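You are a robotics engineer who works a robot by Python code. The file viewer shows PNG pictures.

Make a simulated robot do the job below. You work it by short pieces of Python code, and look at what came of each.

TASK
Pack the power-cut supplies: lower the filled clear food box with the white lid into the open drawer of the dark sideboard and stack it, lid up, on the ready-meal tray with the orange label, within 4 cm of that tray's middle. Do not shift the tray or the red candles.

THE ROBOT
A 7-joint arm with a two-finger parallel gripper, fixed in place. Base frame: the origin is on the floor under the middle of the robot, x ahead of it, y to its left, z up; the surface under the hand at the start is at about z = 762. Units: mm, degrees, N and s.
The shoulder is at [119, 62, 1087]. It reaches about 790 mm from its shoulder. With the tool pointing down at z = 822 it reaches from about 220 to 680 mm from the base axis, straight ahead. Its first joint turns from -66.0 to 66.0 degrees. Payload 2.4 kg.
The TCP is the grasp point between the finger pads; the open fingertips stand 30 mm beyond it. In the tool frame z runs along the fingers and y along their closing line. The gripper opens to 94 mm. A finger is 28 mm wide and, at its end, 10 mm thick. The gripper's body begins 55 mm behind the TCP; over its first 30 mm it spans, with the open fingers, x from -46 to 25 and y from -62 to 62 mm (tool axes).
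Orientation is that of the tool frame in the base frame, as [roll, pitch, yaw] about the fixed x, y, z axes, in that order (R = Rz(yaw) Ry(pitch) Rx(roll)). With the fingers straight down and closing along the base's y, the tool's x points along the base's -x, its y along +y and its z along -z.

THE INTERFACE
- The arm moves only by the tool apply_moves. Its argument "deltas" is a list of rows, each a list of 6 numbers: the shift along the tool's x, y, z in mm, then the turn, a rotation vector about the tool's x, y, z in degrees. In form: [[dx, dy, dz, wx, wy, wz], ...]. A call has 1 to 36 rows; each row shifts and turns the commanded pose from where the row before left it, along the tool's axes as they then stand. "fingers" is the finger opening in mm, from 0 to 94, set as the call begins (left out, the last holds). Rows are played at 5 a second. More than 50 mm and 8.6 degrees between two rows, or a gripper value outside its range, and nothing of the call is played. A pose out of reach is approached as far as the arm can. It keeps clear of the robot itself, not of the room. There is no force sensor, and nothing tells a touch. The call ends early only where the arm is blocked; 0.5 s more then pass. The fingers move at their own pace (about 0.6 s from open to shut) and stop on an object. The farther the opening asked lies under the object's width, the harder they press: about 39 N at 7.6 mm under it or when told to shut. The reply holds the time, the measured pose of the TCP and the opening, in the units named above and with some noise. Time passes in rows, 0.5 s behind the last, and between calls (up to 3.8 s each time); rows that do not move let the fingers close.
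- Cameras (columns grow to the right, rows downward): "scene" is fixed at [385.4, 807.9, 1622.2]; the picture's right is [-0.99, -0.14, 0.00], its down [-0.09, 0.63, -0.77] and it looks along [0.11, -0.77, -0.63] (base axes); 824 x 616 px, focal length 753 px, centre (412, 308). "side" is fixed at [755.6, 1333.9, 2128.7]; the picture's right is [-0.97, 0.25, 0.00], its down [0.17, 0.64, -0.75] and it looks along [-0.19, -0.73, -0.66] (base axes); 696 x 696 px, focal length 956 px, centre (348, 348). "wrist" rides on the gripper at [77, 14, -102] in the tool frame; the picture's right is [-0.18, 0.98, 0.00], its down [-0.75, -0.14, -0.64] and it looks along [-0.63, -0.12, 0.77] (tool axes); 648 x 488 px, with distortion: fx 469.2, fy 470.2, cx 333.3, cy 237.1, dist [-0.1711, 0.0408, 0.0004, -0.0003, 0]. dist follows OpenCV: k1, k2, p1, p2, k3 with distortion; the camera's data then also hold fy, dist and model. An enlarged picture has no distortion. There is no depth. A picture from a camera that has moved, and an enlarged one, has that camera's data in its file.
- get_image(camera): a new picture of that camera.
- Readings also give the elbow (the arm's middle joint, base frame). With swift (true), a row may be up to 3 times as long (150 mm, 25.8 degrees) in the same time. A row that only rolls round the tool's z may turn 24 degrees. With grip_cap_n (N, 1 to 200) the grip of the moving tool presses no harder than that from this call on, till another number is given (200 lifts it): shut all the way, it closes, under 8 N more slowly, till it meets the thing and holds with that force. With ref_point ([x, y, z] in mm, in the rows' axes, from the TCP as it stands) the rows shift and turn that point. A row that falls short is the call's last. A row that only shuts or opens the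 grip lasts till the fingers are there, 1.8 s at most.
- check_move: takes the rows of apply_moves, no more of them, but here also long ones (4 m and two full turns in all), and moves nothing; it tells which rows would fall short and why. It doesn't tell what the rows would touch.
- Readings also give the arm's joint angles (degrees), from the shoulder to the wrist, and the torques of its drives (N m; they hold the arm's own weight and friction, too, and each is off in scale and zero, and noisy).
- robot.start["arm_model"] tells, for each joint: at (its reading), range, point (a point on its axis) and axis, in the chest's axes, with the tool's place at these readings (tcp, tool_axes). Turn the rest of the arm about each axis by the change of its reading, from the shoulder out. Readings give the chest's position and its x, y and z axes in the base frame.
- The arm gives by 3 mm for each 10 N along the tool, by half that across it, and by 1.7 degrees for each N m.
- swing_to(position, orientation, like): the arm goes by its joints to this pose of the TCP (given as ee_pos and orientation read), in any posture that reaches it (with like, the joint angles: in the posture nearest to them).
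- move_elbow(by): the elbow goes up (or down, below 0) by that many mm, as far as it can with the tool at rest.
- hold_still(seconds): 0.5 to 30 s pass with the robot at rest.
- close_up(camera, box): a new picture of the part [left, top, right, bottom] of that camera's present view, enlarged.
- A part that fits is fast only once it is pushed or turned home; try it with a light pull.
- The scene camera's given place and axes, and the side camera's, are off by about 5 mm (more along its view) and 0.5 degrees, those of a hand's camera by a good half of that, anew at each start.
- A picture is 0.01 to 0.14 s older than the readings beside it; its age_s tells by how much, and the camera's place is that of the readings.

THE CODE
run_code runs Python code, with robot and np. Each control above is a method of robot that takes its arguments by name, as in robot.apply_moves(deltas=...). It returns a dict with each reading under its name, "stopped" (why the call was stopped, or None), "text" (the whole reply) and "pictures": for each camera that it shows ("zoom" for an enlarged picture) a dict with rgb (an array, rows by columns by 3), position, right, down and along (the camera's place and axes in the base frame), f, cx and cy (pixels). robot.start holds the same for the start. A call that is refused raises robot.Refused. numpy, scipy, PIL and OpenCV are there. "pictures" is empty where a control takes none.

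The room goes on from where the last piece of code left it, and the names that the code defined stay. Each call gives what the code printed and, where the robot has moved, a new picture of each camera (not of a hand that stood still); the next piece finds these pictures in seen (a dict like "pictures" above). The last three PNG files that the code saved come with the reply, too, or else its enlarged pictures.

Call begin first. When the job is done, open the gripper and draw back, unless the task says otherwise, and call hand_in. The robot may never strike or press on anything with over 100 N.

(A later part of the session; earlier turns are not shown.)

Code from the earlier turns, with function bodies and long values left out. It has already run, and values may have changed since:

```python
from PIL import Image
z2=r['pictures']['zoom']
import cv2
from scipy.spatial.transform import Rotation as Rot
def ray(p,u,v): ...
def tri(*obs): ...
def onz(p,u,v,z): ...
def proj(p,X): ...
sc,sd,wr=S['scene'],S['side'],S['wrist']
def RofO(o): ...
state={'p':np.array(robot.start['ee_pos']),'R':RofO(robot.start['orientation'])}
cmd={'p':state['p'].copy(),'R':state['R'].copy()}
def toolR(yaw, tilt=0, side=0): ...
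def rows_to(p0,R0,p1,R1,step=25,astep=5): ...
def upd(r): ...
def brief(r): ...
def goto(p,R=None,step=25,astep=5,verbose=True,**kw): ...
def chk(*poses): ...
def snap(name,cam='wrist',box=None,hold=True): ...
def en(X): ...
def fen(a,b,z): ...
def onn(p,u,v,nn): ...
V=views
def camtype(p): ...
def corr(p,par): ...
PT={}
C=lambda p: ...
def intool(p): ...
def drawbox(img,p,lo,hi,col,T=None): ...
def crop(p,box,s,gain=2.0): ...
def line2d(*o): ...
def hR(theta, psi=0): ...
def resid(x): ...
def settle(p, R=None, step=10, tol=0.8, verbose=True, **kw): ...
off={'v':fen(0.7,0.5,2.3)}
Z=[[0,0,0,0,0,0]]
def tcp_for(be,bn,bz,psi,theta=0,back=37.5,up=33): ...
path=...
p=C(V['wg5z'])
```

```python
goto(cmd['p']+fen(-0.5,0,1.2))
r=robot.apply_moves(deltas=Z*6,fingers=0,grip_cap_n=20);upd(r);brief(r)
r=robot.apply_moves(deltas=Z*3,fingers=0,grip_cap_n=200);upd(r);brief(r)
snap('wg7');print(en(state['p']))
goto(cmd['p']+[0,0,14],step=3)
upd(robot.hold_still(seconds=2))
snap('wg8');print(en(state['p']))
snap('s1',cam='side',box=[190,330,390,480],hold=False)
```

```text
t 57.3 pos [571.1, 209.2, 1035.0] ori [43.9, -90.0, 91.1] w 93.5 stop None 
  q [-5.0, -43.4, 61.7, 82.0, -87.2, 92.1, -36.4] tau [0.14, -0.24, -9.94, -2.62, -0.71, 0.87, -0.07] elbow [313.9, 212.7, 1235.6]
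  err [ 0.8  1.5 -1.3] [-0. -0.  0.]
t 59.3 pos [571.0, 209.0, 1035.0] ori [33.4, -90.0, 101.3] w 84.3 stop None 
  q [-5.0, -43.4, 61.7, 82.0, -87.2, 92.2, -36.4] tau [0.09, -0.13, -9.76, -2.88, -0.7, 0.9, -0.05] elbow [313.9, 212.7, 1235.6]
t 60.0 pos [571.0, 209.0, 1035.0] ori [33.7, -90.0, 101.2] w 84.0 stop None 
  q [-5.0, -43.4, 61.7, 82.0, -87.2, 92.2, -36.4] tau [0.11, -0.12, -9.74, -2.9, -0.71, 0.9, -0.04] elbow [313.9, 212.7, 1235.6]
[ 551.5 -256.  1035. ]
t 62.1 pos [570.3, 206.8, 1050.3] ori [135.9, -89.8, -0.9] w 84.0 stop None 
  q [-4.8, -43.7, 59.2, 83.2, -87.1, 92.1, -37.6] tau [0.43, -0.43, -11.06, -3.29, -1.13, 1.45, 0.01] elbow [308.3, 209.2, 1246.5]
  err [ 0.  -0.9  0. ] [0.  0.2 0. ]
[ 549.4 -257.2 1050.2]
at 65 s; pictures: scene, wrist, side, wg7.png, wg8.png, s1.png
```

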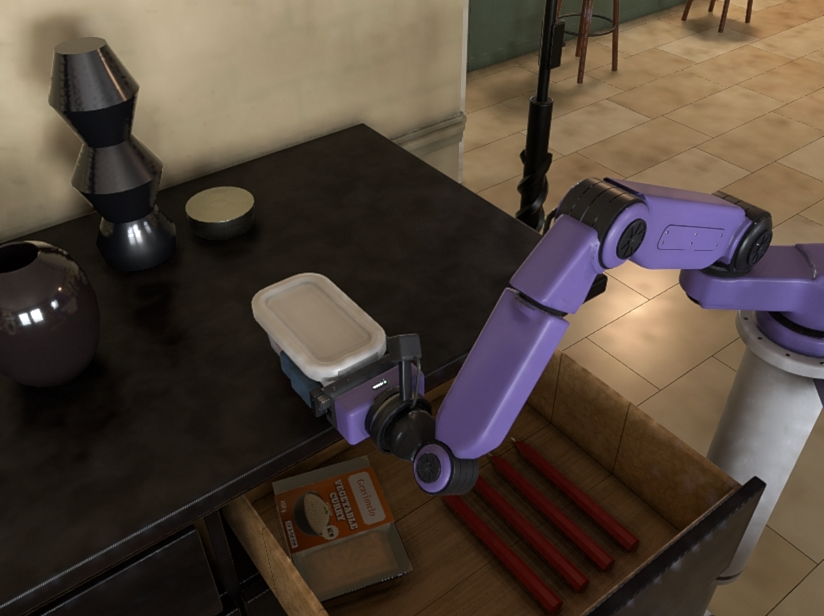

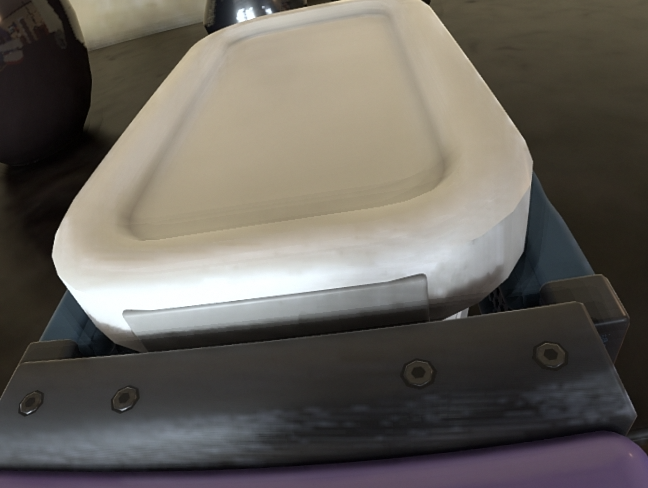

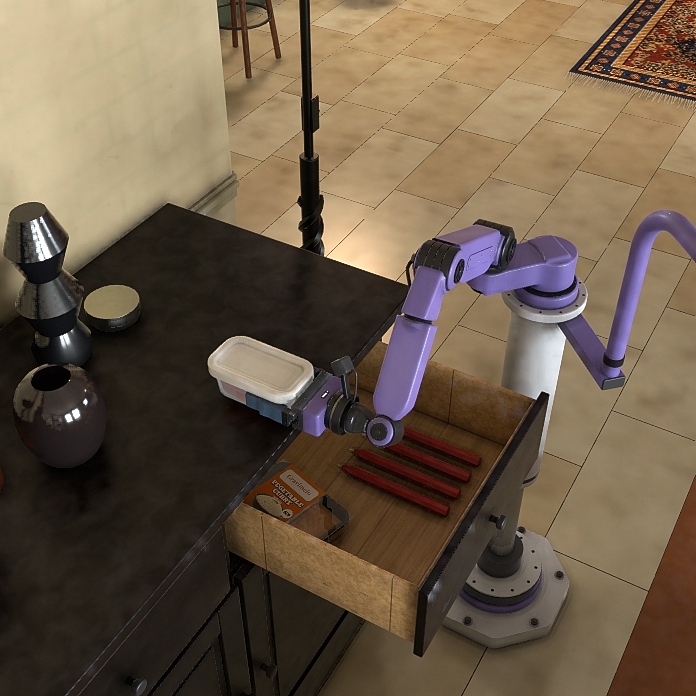

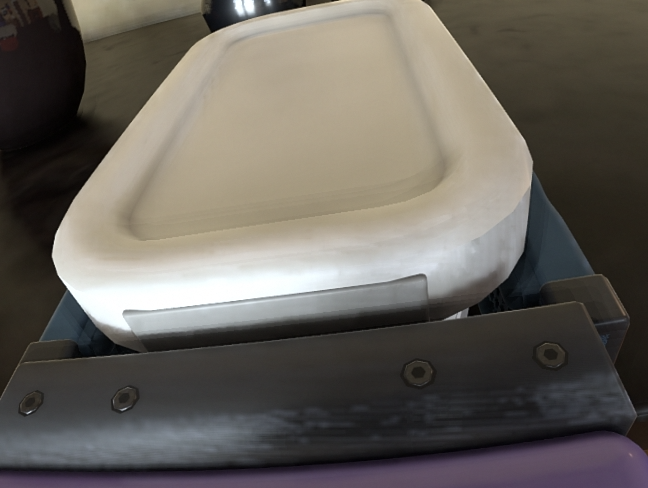

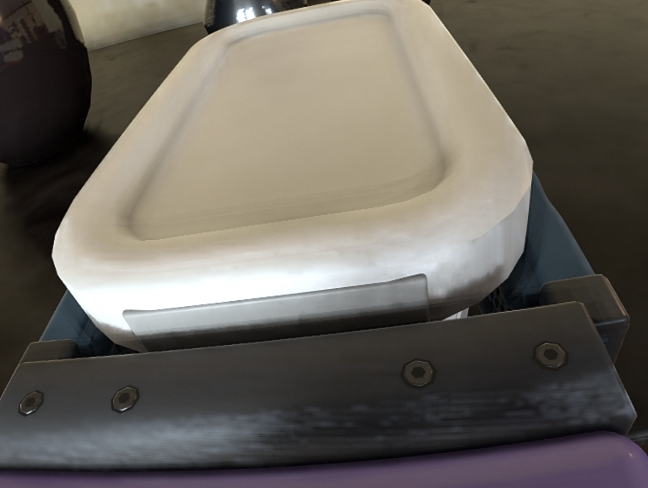

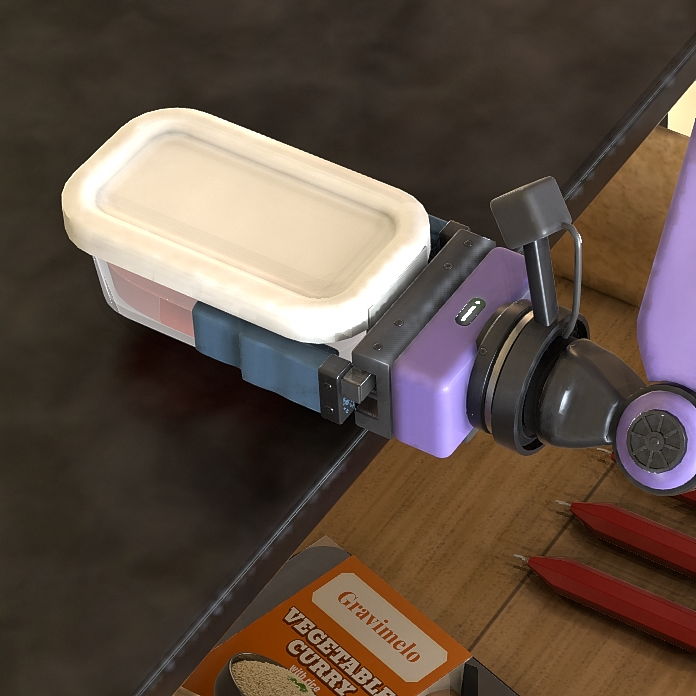

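```python
off['v']=fen(0,0,1.0)
def bto(be,bn,bz,psi,theta=0,step=10,astep=3,back=37.5,verbose=True):
    p,R=tcp_for(be,bn,bz,psi,theta,back=back,up=32.5)
    r=goto(p+off['v'],R,step=step,astep=astep,verbose=False)
    if verbose:
        brief(r);B=state['p']+state['R']@np.array([-32.5,0,37.5]);W=state['p']+state['R']@np.array([0,0,-198])
        print('  box bottom centre',en(B),'wrist',en(W),'elbow',en(r['elbow']),'rot err',np.degrees(Rot.from_matrix(state['R']@R.T).as_rotvec()))
    return r
bto(551,-294,1040,0)
bto(551,-200,1040,30)
bto(555,-113,1040,66)
snap('wg9')
```

```text
t 65.6 pos [570.7, 209.0, 1073.3] ori [134.6, -89.7, 0.4] w 84.0 stop None 
  q [-4.9, -43.6, 55.9, 83.9, -87.2, 92.2, -40.2] tau [0.26, -0.28, -10.7, -3.7, -1.33, 1.45, -0.02] elbow [304.6, 202.2, 1260.2]
  box bottom centre [ 551.2 -293.1 1040.7] wrist [ 551.3  -57.8 1074. ] elbow [ 358.4  -72.4 1260.2] rot err [-0.   0.3  0. ]
t 68.5 pos [494.8, 260.2, 1071.5] ori [65.7, -89.8, 99.2] w 84.0 stop None 
  q [2.4, -64.2, 45.4, 110.6, -102.1, 84.8, -23.6] tau [0.33, -0.52, -9.47, -3.36, -0.91, 1.8, 0.0] elbow [237.4, 194.1, 1307.1]
  box bottom centre [ 552.5 -198.5 1039.1] wrist [ 435.2    5.8 1071.2] elbow [ 305.1  -30.6 1307.1] rot err [-0.2 -0.  -0.1]
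t 71.6 pos [437.5, 298.8, 1071.2] ori [172.0, -89.9, 29.1] w 84.0 stop None 
  q [11.1, -75.5, 38.8, 130.1, -136.0, 81.9, -7.7] tau [-0.44, 0.24, -8.92, -3.17, -0.23, 1.71, -0.08] elbow [217.6, 155.6, 1330.0]
  box bottom centre [ 554.9 -113.3 1038.6] wrist [ 339.6  -17.9 1071.5] elbow [ 263.9  -43.8 1330. ] rot err [-0.   0.1  0.1]
at 72 s; pictures: scene, wrist, side, wg9.png
```

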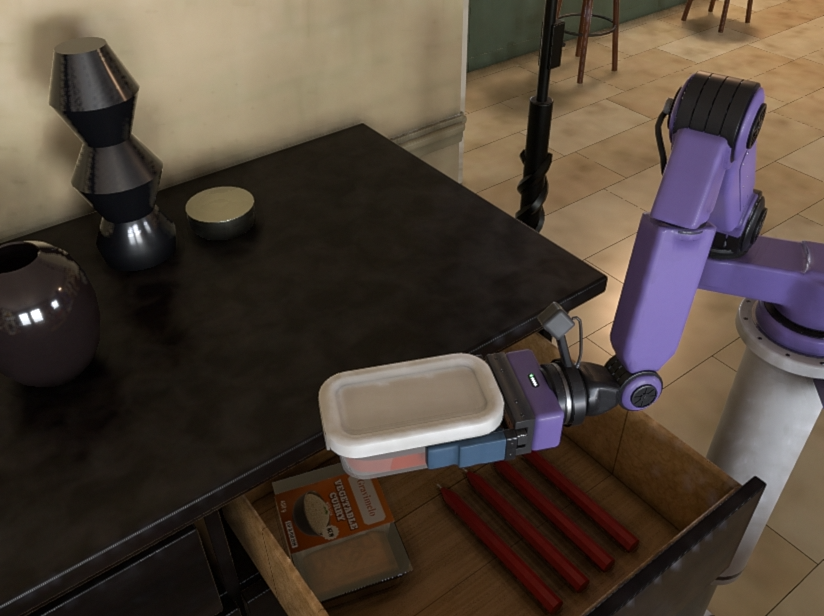

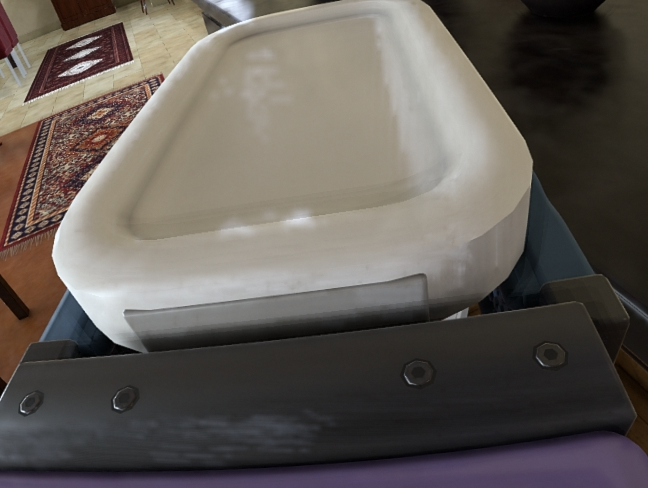

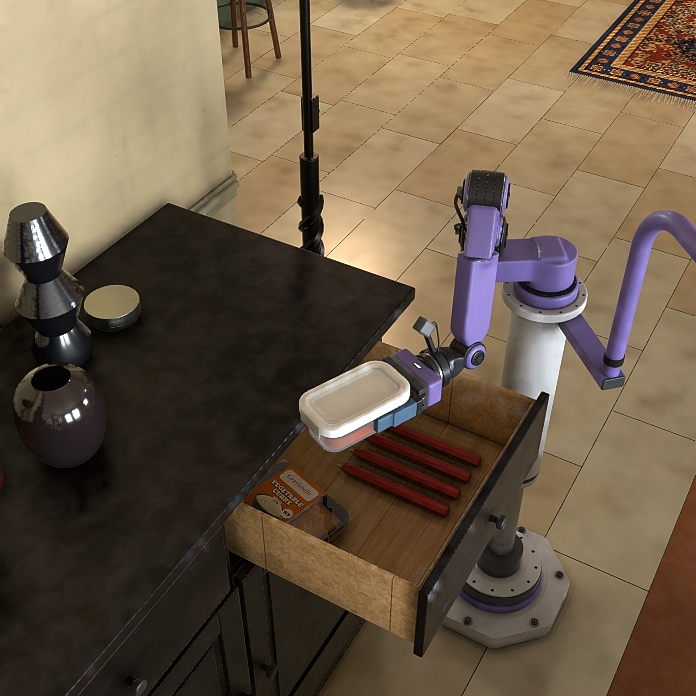

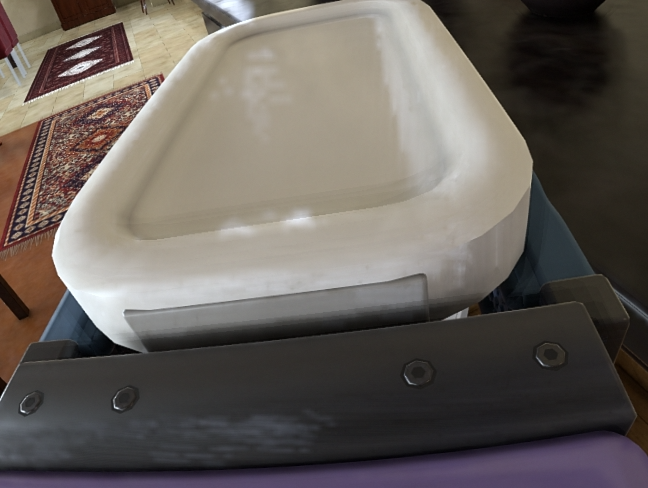

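```python
print(chk(tcp_for(555,-113,930,66),tcp_for(555,-113,835,66),tcp_for(580,-213,830,48),tcp_for(580,-213,808,48)))
bto(555,-112,930,66)
```

```text
every row is in reach
t 74.9 pos [437.2, 299.3, 961.4] ori [-111.7, -90.0, -47.2] w 84.0 stop None 
  q [10.2, -74.9, 62.5, 121.1, -136.3, 92.6, 2.5] tau [-0.12, -0.21, -9.81, -1.5, 0.05, 1.72, -0.04] elbow [246.9, 217.8, 1231.3]
  box bottom centre [ 555.1 -112.7  928.9] wrist [339.8 -17.3 961.4] elbow [ 328.6  -20.6 1231.3] rot err [ 0.  -0.   0.1]
at 75 s; pictures: scene, wrist, side
```

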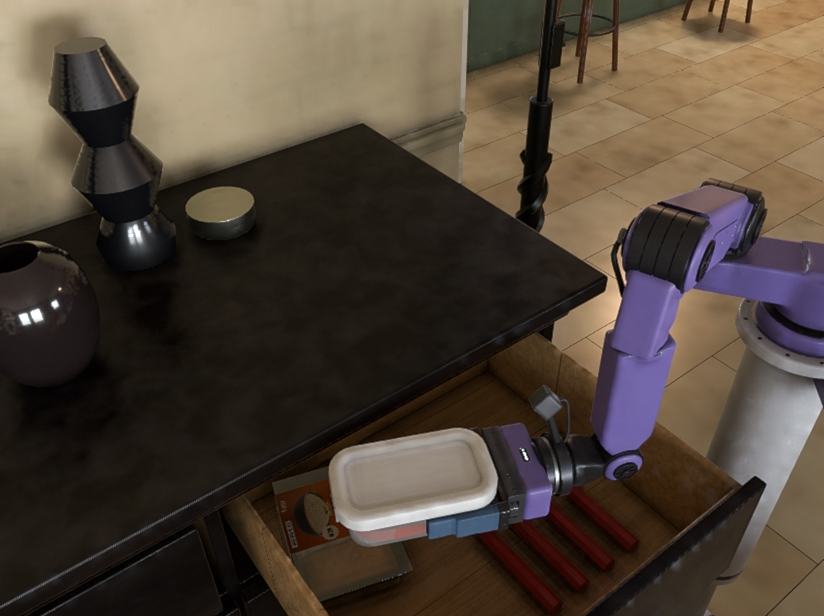

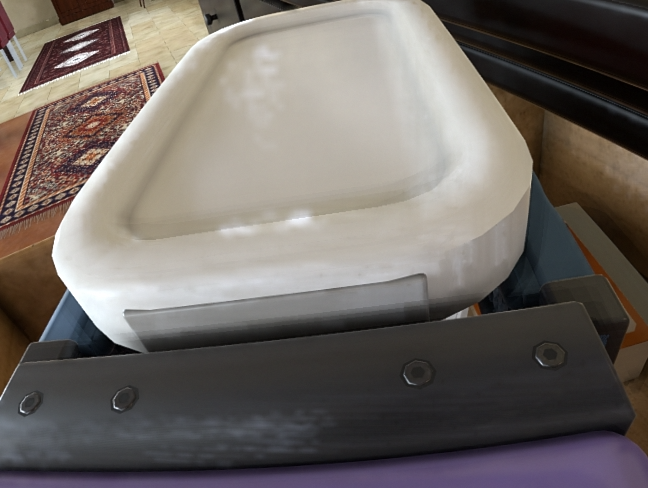

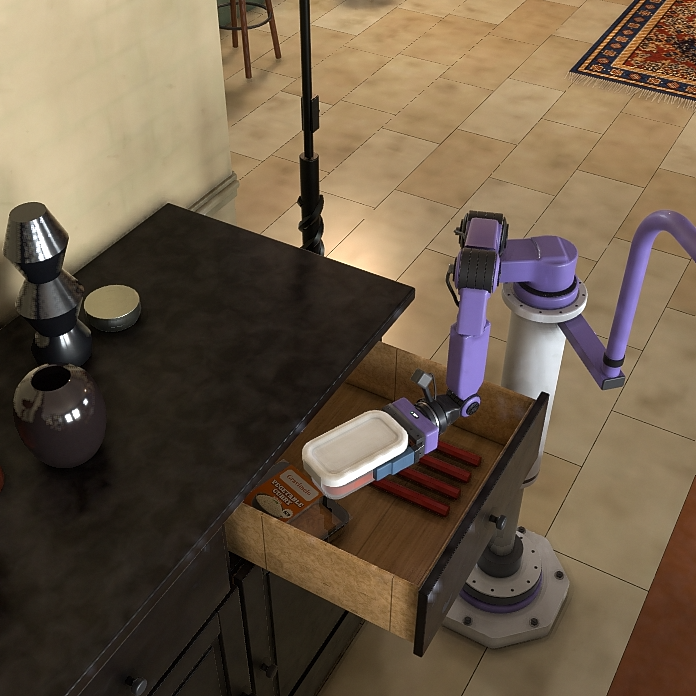

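```python
off['v']=fen(0,0,2.0)
bto(555,-118,836,62)
snap('s2',cam='scene',box=[240,400,560,616])
```

```text
t 77.3 pos [440.4, 298.1, 868.2] ori [-122.9, -89.7, -40.1] w 84.0 stop None 
  q [8.7, -74.0, 81.0, 105.8, -131.5, 94.3, 5.3] tau [0.38, -0.5, -9.99, -1.11, 0.04, 1.72, -0.02] elbow [252.6, 245.4, 1139.5]
  box bottom centre [ 555.3 -118.1  835.6] wrist [347.4  -7.7 868.8] elbow [ 352.1   -5.1 1139.5] rot err [ 0.2  0.2 -0. ]
at 78 s; pictures: scene, wrist, side, s2.png
```

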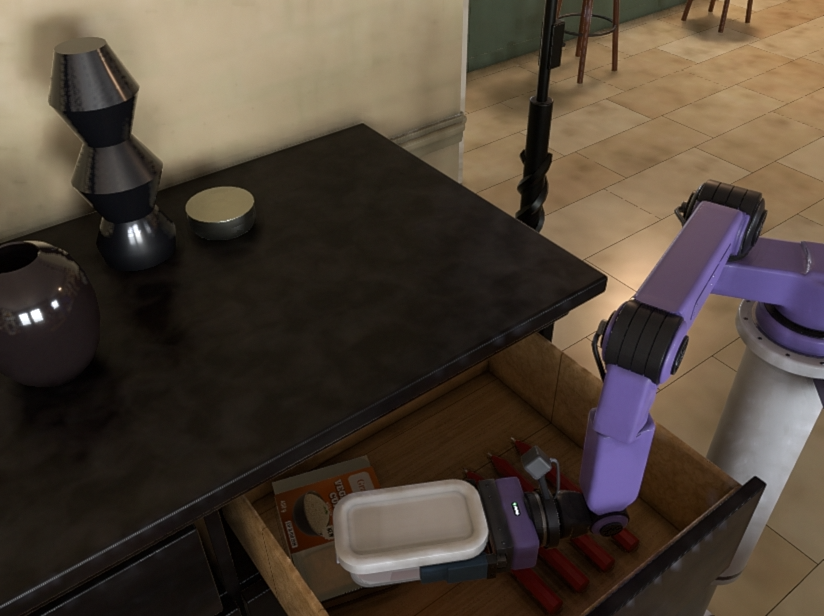

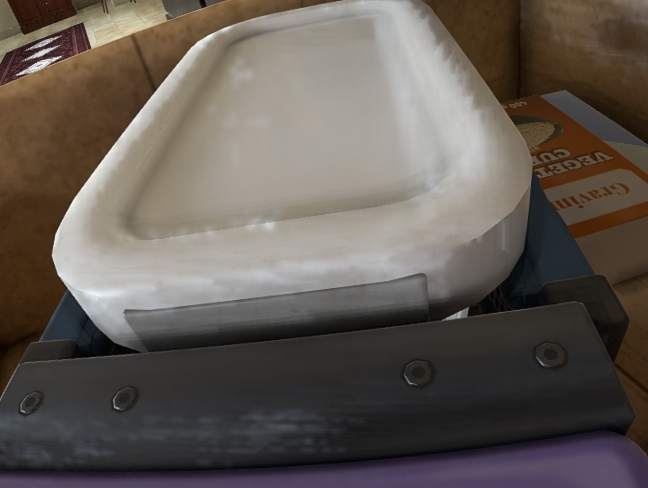

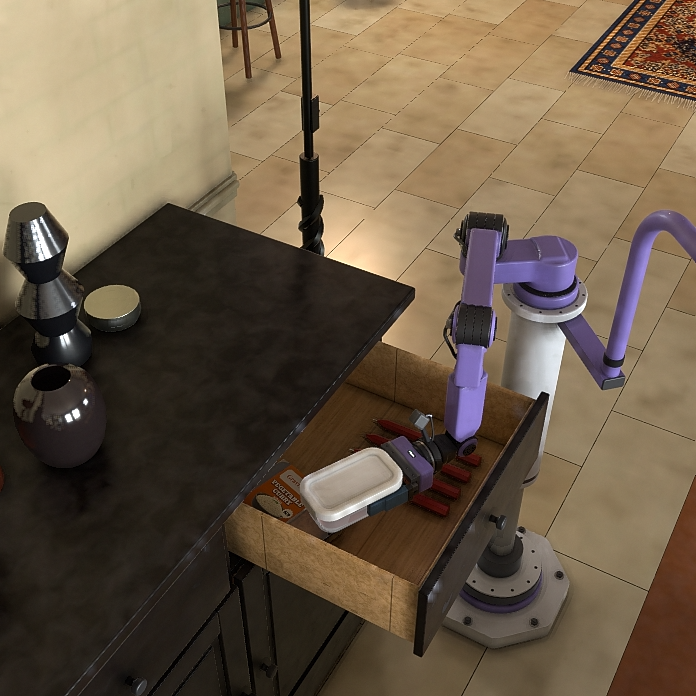

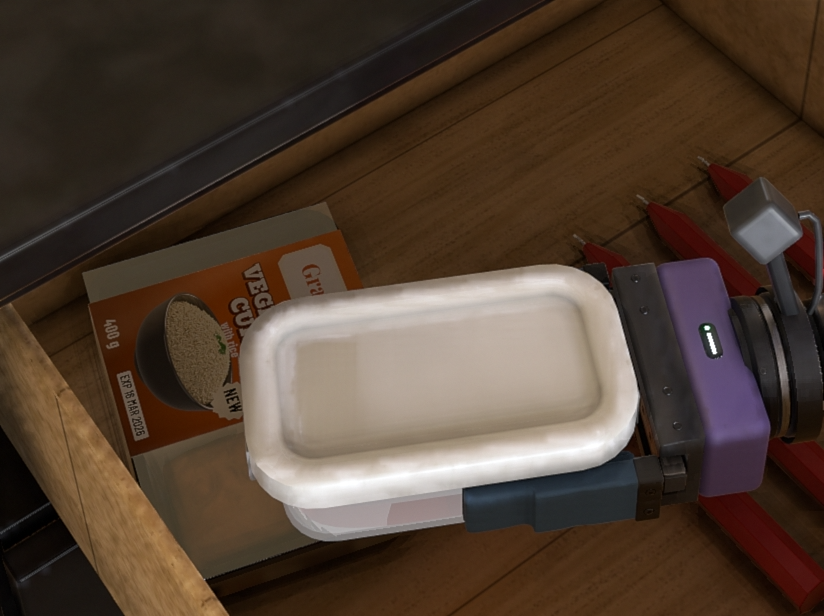

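```python
T=(PT['c2']+PT['c3'])/2;print('tray centre',en(T))
bto(580,-215,828,48,step=8)
snap('s2',cam='scene',box=[240,400,560,616])
snap('s1',cam='side',box=[220,410,440,580],hold=False)
```

```text
tray centre [ 588.2 -222.6  807.1]
t 80.6 pos [525.7, 255.7, 858.9] ori [-171.4, -89.9, -5.6] w 84.0 stop None 
  q [9.5, -63.2, 83.3, 93.9, -129.2, 88.0, -2.1] tau [0.06, -0.55, -10.52, -1.77, -0.19, 1.82, -0.02] elbow [304.6, 213.7, 1127.8]
  box bottom centre [ 580.4 -216.   826.3] wrist [405.4 -58.4 859.2] elbow [ 366.5  -64.3 1127.8] rot err [0.  0.1 0. ]
at 81 s; pictures: scene, wrist, side, s2.png, s1.png
```

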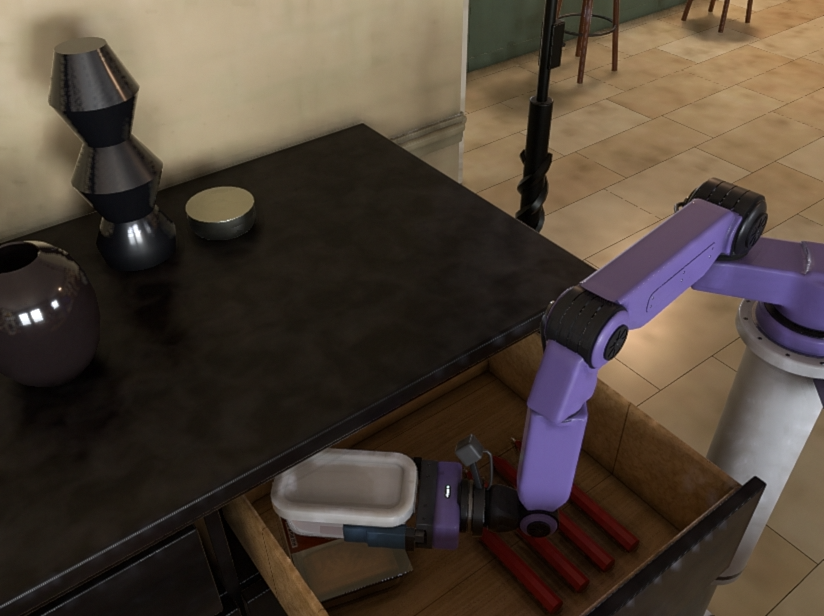

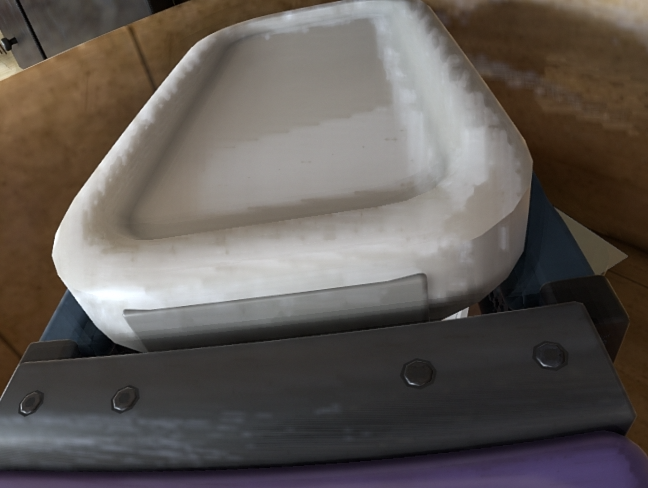

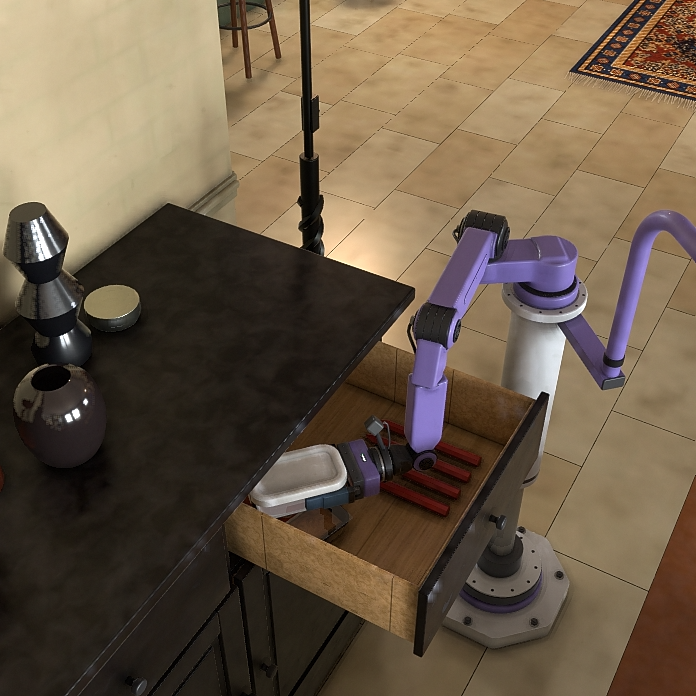

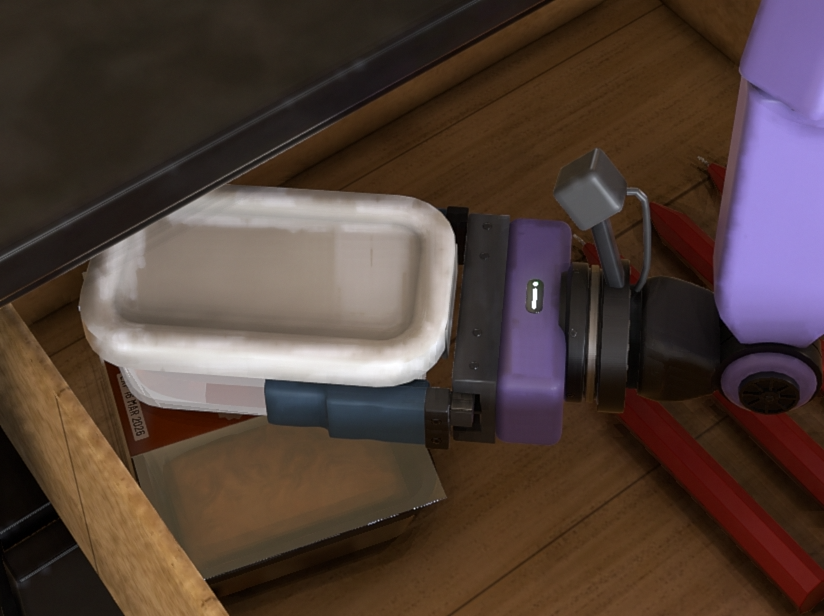

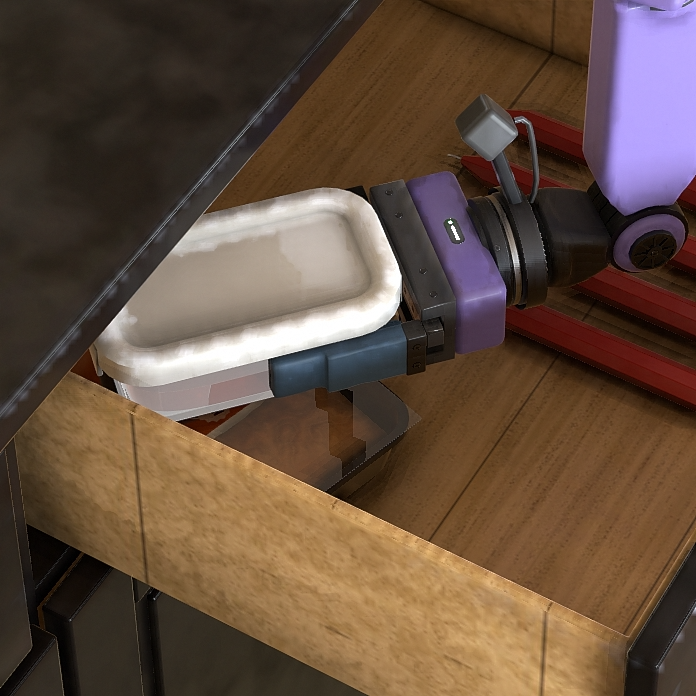

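```python
def bb(): return en(state['p']+state['R']@np.array([-32.5,0,37.5]))
goto(cmd['p']+[0,0,-10],step=3,verbose=False);print(bb(),state['r']['joint torques'])
for i in range(9):
    r=goto(cmd['p']+[0,0,-1.5],verbose=False)
    print(bb(),r['joint torques'],r['stopped'])
    if r['joint torques'][5]<1.3 or bb()[2]<805 or r['stopped']: break
snap('s2',cam='scene',box=[240,400,560,616]);print(bb(),state['r']['joint torques'])
```

```text
[ 582.1 -215.1  817.6] [-0.25, 0.01, -10.66, -2.07, -0.11, 1.79, -0.04]
[ 581.1 -215.4  815.4] [-0.22, -0.03, -10.56, -2.24, -0.13, 1.89, 0.02] None
[ 580.8 -215.8  815.4] [-0.27, -0.07, -10.36, -2.3, -0.1, 1.9, -0.03] None
[ 581.4 -216.3  812.8] [-0.26, 0.02, -10.56, -2.18, -0.11, 1.87, -0.01] None
[ 580.2 -215.4  810.5] [0.26, 0.11, -10.22, -2.33, -0.2, 1.81, 0.0] None
[ 580.6 -215.7  810.7] [-0.14, -0.37, -10.4, -2.01, -0.09, 1.87, 0.01] None
[ 580.8 -215.8  808.2] [-0.21, 0.04, -10.5, -2.21, -0.11, 1.88, -0.01] None
[ 581.9 -216.2  807.5] [-0.18, -0.01, -10.32, -2.37, -0.13, 1.86, -0.02] None
[ 580.2 -215.4  807.2] [-0.19, 0.0, -9.61, -1.41, -0.12, 1.18, 0.0] None
[ 580.1 -215.4  807.2] [0.1, -0.33, -9.59, -1.33, -0.12, 0.97, 0.06]
at 87 s; pictures: scene, wrist, side, s2.png
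```

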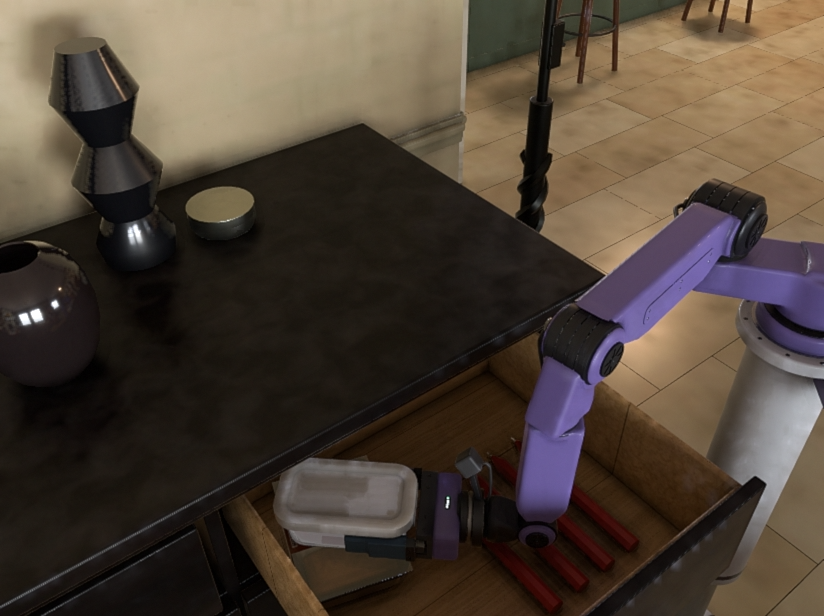

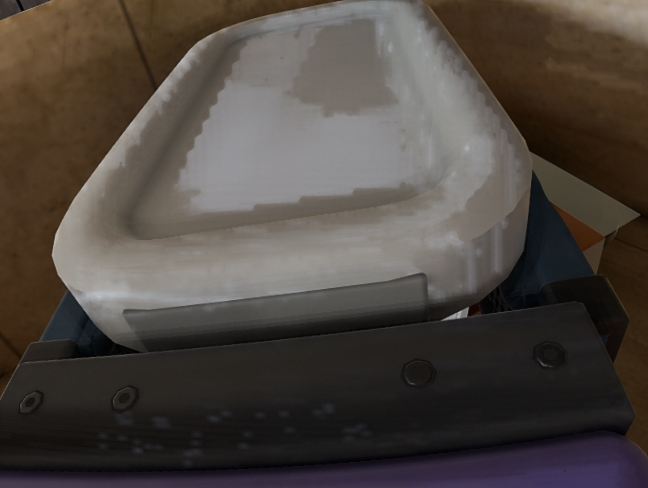

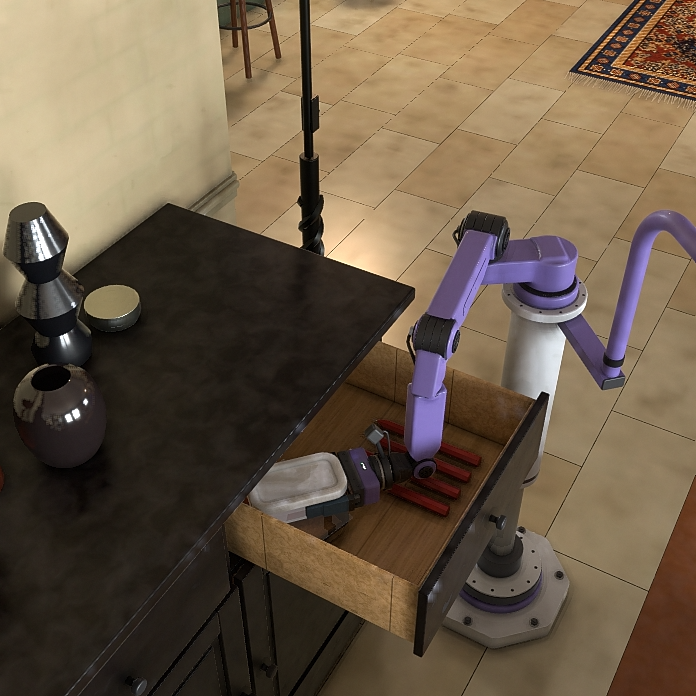

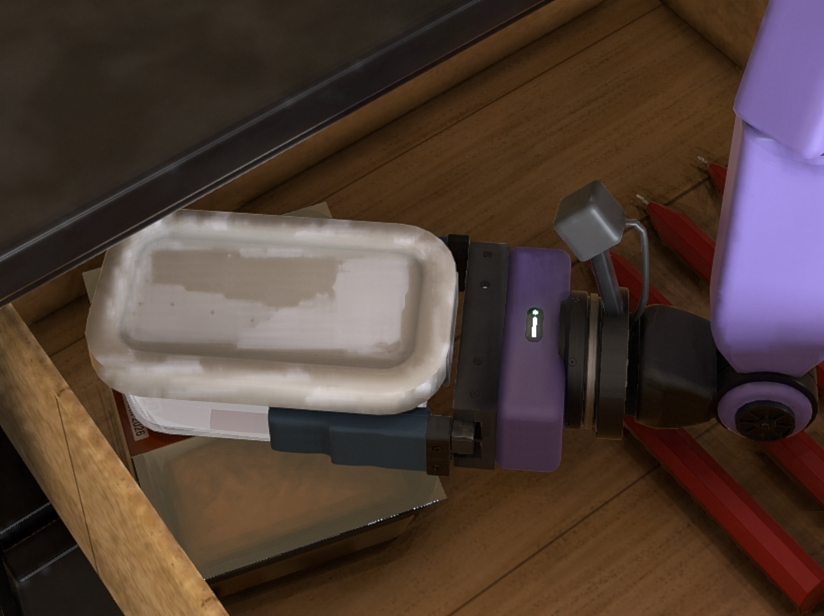

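```python
r=robot.apply_moves(deltas=Z*5,fingers=94);upd(r);brief(r);print(bb())
d=cmd['R'][:,2].copy()
goto(cmd['p']-30*d,step=4);print(bb())
snap('s2',cam='scene',box=[240,400,560,616])
```

```text
t 88.7 pos [525.0, 256.1, 839.6] ori [13.8, -89.8, 169.2] w 94.0 stop None 
  q [8.5, -62.1, 87.7, 90.0, -129.4, 88.7, -1.9] tau [-0.04, -0.29, -9.04, -1.45, -0.07, 1.1, -0.04] elbow [303.8, 212.3, 1104.3]
[ 580.3 -215.3  807.2]
t 90.7 pos [495.0, 255.1, 838.8] ori [15.6, -89.8, 167.3] w 94.0 stop None 
  q [7.6, -65.5, 87.2, 94.7, -125.1, 91.3, 1.6] tau [0.06, -0.3, -8.49, -1.05, 0.01, 1.16, -0.02] elbow [286.7, 229.8, 1107.8]
  err [ 0.3  0.5 -1.7] [-0.  -0.2 -0.1]
[ 558.3 -194.9  806.4]
at 91 s; pictures: scene, wrist, side, s2.png
```

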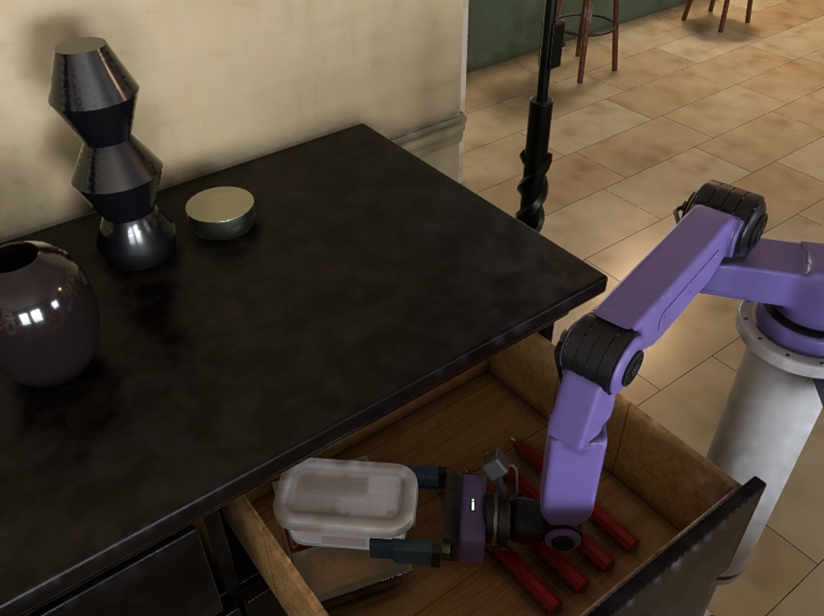

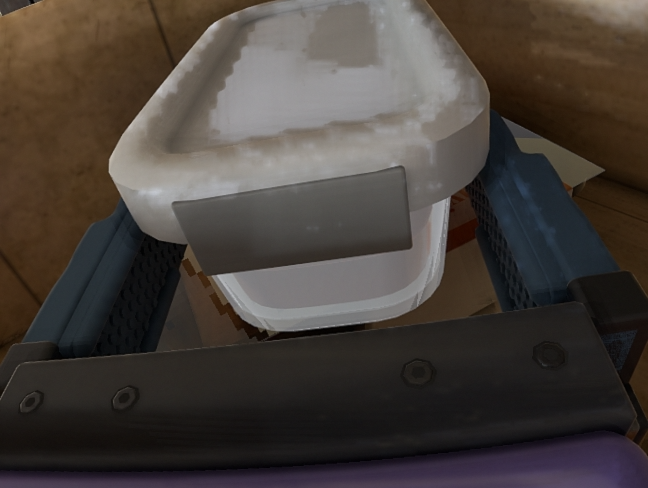

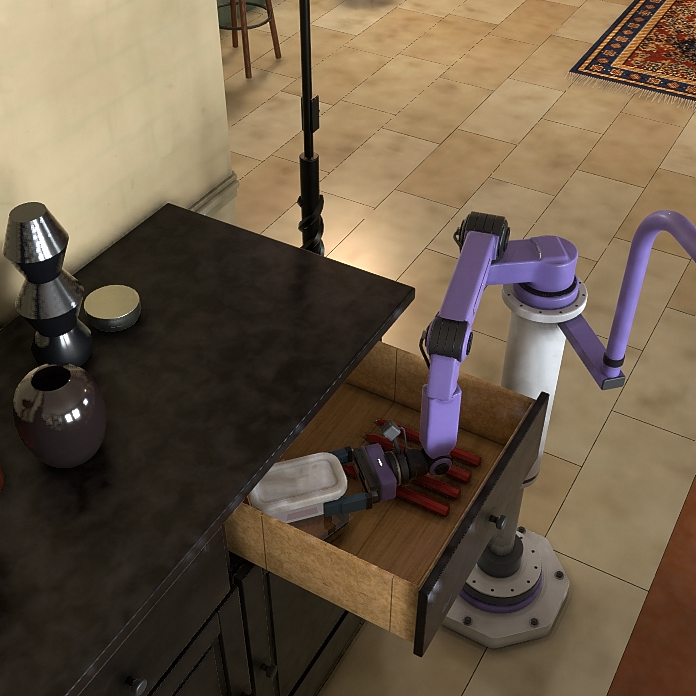

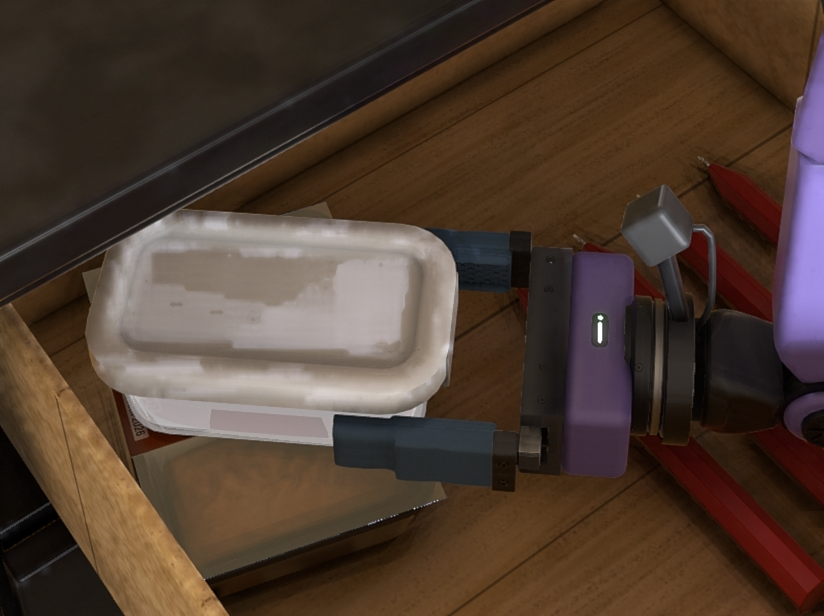

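```python
piv=cmd['p']+cmd['R']@np.array([14,0,-3.]);R8=hR(9,48)
goto(piv-R8@np.array([14,0,-3.]),R8,astep=2)
goto(cmd['p']-62*d,step=6);print(en(state['p']),'wrist',en(state['p']+state['R']@np.array([0,0,-198])))
snap('wf1')
snap('s2',cam='scene',box=[240,400,560,616],hold=False)
```

```text
t 92.6 pos [493.6, 254.4, 838.6] ori [-179.5, -81.1, 2.6] w 94.0 stop None 
  q [7.8, -65.5, 81.3, 100.4, -125.6, 82.1, 1.5] tau [0.2, 0.13, -8.61, -0.87, -0.08, 1.04, -0.08] elbow [291.7, 230.0, 1136.5]
  err [ 1.1 -0.  -1.6] [ 0.1 -0.1  0.1]
t 95.2 pos [431.0, 251.5, 837.2] ori [-179.4, -81.1, 2.5] w 94.0 stop None 
  q [4.6, -72.5, 81.4, 108.6, -116.2, 85.6, 9.2] tau [0.12, -0.21, -7.78, -0.24, 0.13, 1.11, -0.05] elbow [243.2, 260.2, 1139.5]
  err [ 0.4  0.3 -3. ] [ 0.1 -0.1  0.1]
[ 482.6 -126.9  837.2] wrist [337.    3.7 867.8]
at 96 s; pictures: scene, wrist, side, wf1.png, s2.png
```

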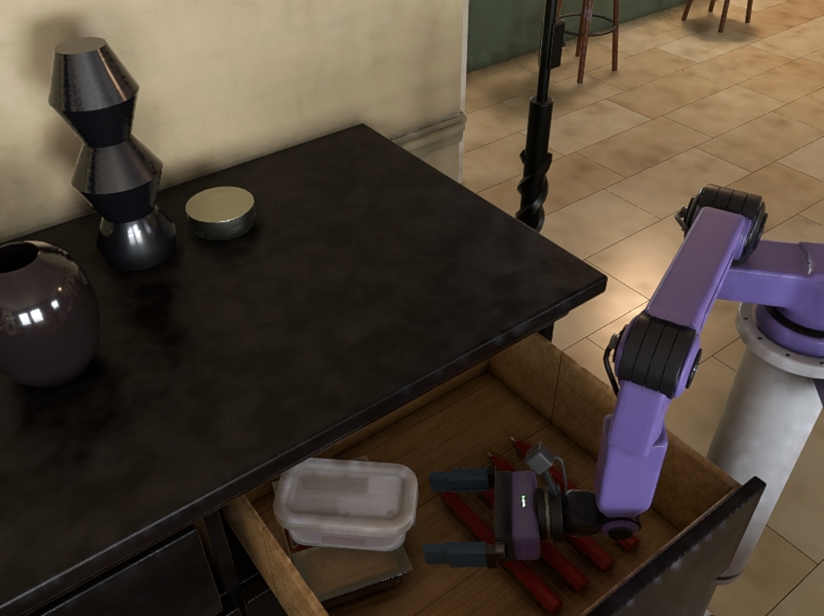

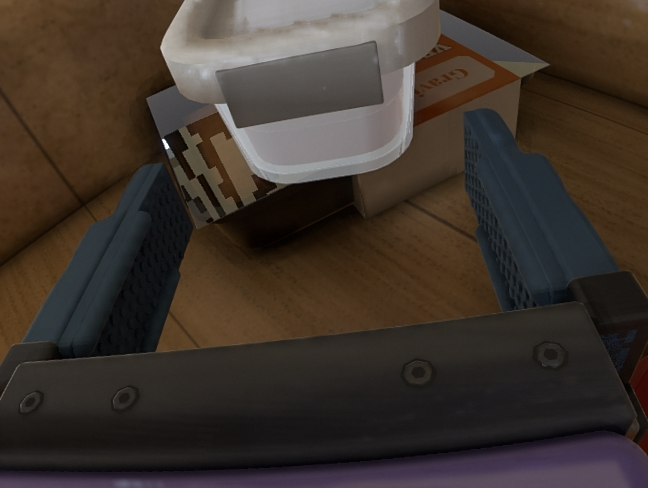

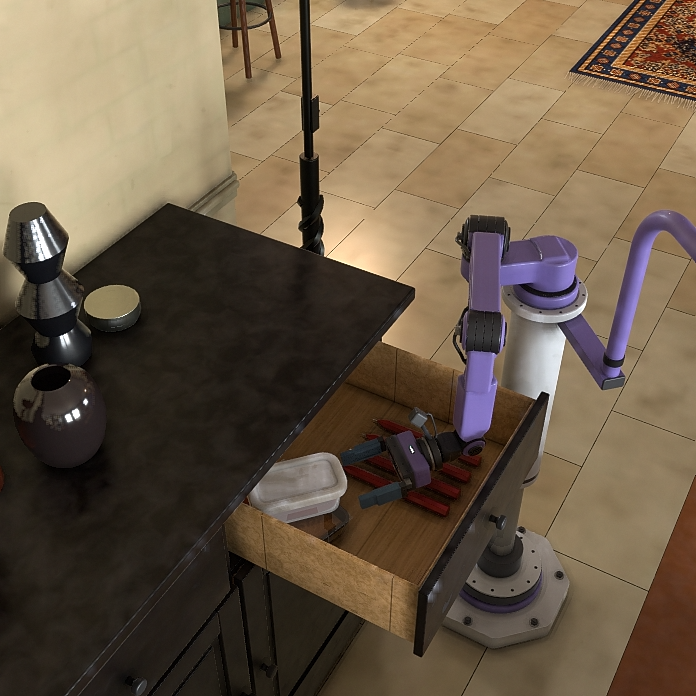

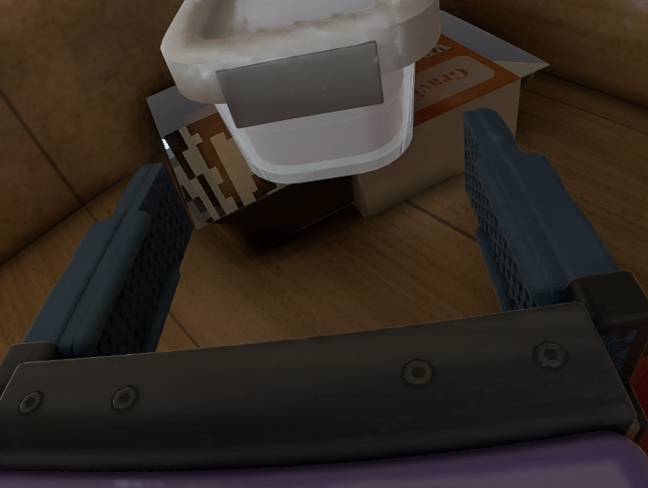

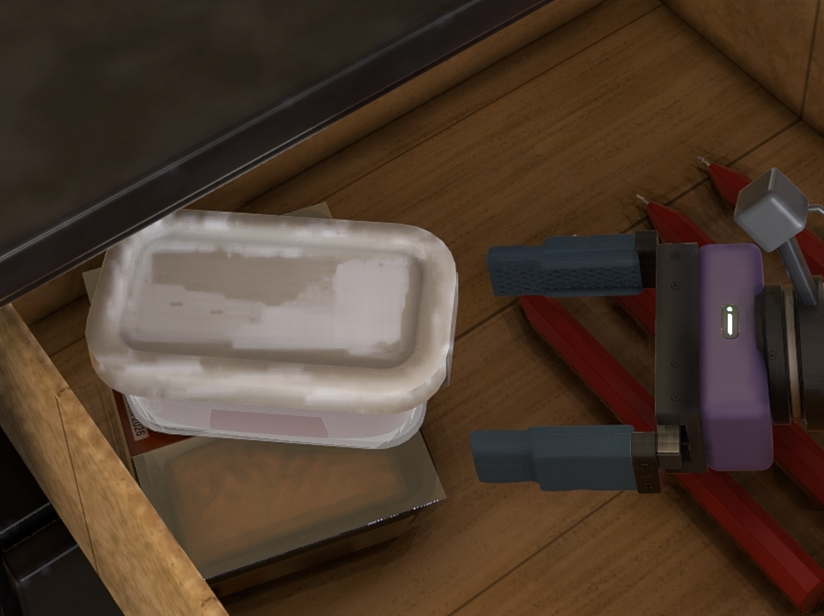

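```python
print(chk((fen(478,-118,930),hR(12,48)),(fen(478,-110,1060),hR(20,48)),(fen(450,-70,1150),hR(35,48))))
goto(fen(478,-118,930),hR(12,48),step=12,astep=3)
snap('wf2')
goto(fen(478,-110,1060),hR(20,48),step=15,astep=3)
goto(fen(450,-70,1150),hR(35,48),step=15,astep=3)
upd(robot.hold_still(seconds=3))
p=C(V['wf1'])
A=onz(p,377,41,807.2+61);B=onz(p,216,71,807.2+61);print('clip',en(A),en(B),np.linalg.norm(A-B))
t=(B-A)/np.linalg.norm(B-A);ax=np.array([t[1],-t[0],0]);ax*=np.sign(ax@d)
Bc=(A+B)/2+88*ax;print('box centre',en(Bc),'offset from tray middle',np.linalg.norm((Bc-T)[:2]))
f1=snap('f1',cam='scene',box=[220,416,440,616],hold=False)
fs=robot.get_image(camera='scene')['pictures']['scene']
a=cv2.resize(sc['rgb'][400:616,230:680],None,fx=2,fy=2);b=cv2.resize(fs['rgb'][400:616,230:680],None,fx=2,fy=2)
df=np.clip(np.abs(a.astype(int)-b.astype(int))*4,0,255).astype(np.uint8)
Image.fromarray(np.vstack([b,df])).save('o1.png')
Image.fromarray((z2['rgb']//2+f1['rgb']//2)).save('o2.png')
```

```text
every row is in reach
t 97.8 pos [422.0, 255.4, 929.3] ori [-179.3, -77.7, 2.5] w 94.0 stop None 
  q [6.4, -76.2, 60.4, 123.1, -114.1, 79.1, 3.4] tau [-0.16, 0.29, -7.44, -1.01, 0.07, 1.18, -0.05] elbow [222.3, 234.4, 1242.7]
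  err [ 0.6  0.8 -0.7] [0.1 0.3 0.2]
t 100.6 pos [415.8, 259.4, 1057.5] ori [179.7, -69.7, 3.4] w 94.0 stop None 
  q [3.0, -72.4, 26.7, 132.4, -104.8, 62.7, -21.7] tau [0.39, -0.13, -6.15, -2.57, -0.5, 1.01, 0.02] elbow [186.1, 137.9, 1369.2]
  err [ 0.  -0.8 -2.5] [-0.1  0.3  0.1]
t 102.4 pos [369.5, 268.4, 1148.6] ori [179.8, -54.9, 3.4] w 94.0 stop None 
  q [-4.6, -69.1, 1.5, 127.4, -70.3, 55.0, -63.6] tau [0.0, -0.35, -4.41, -4.05, -0.83, 0.47, 0.01] elbow [144.7, 44.0, 1413.0]
  err [ 1.8 -0.3 -1.4] [-0.1  0.1  0.2]
clip [ 497.1 -173.3  868.2] [ 530.  -137.6  868.2] 48.60335787933755
box centre [ 578.2 -215.1  868.2] offset from tray middle 12.499268860832775
at 105 s; pictures: scene, wrist, side, f1.png, o1.png, o2.png
```

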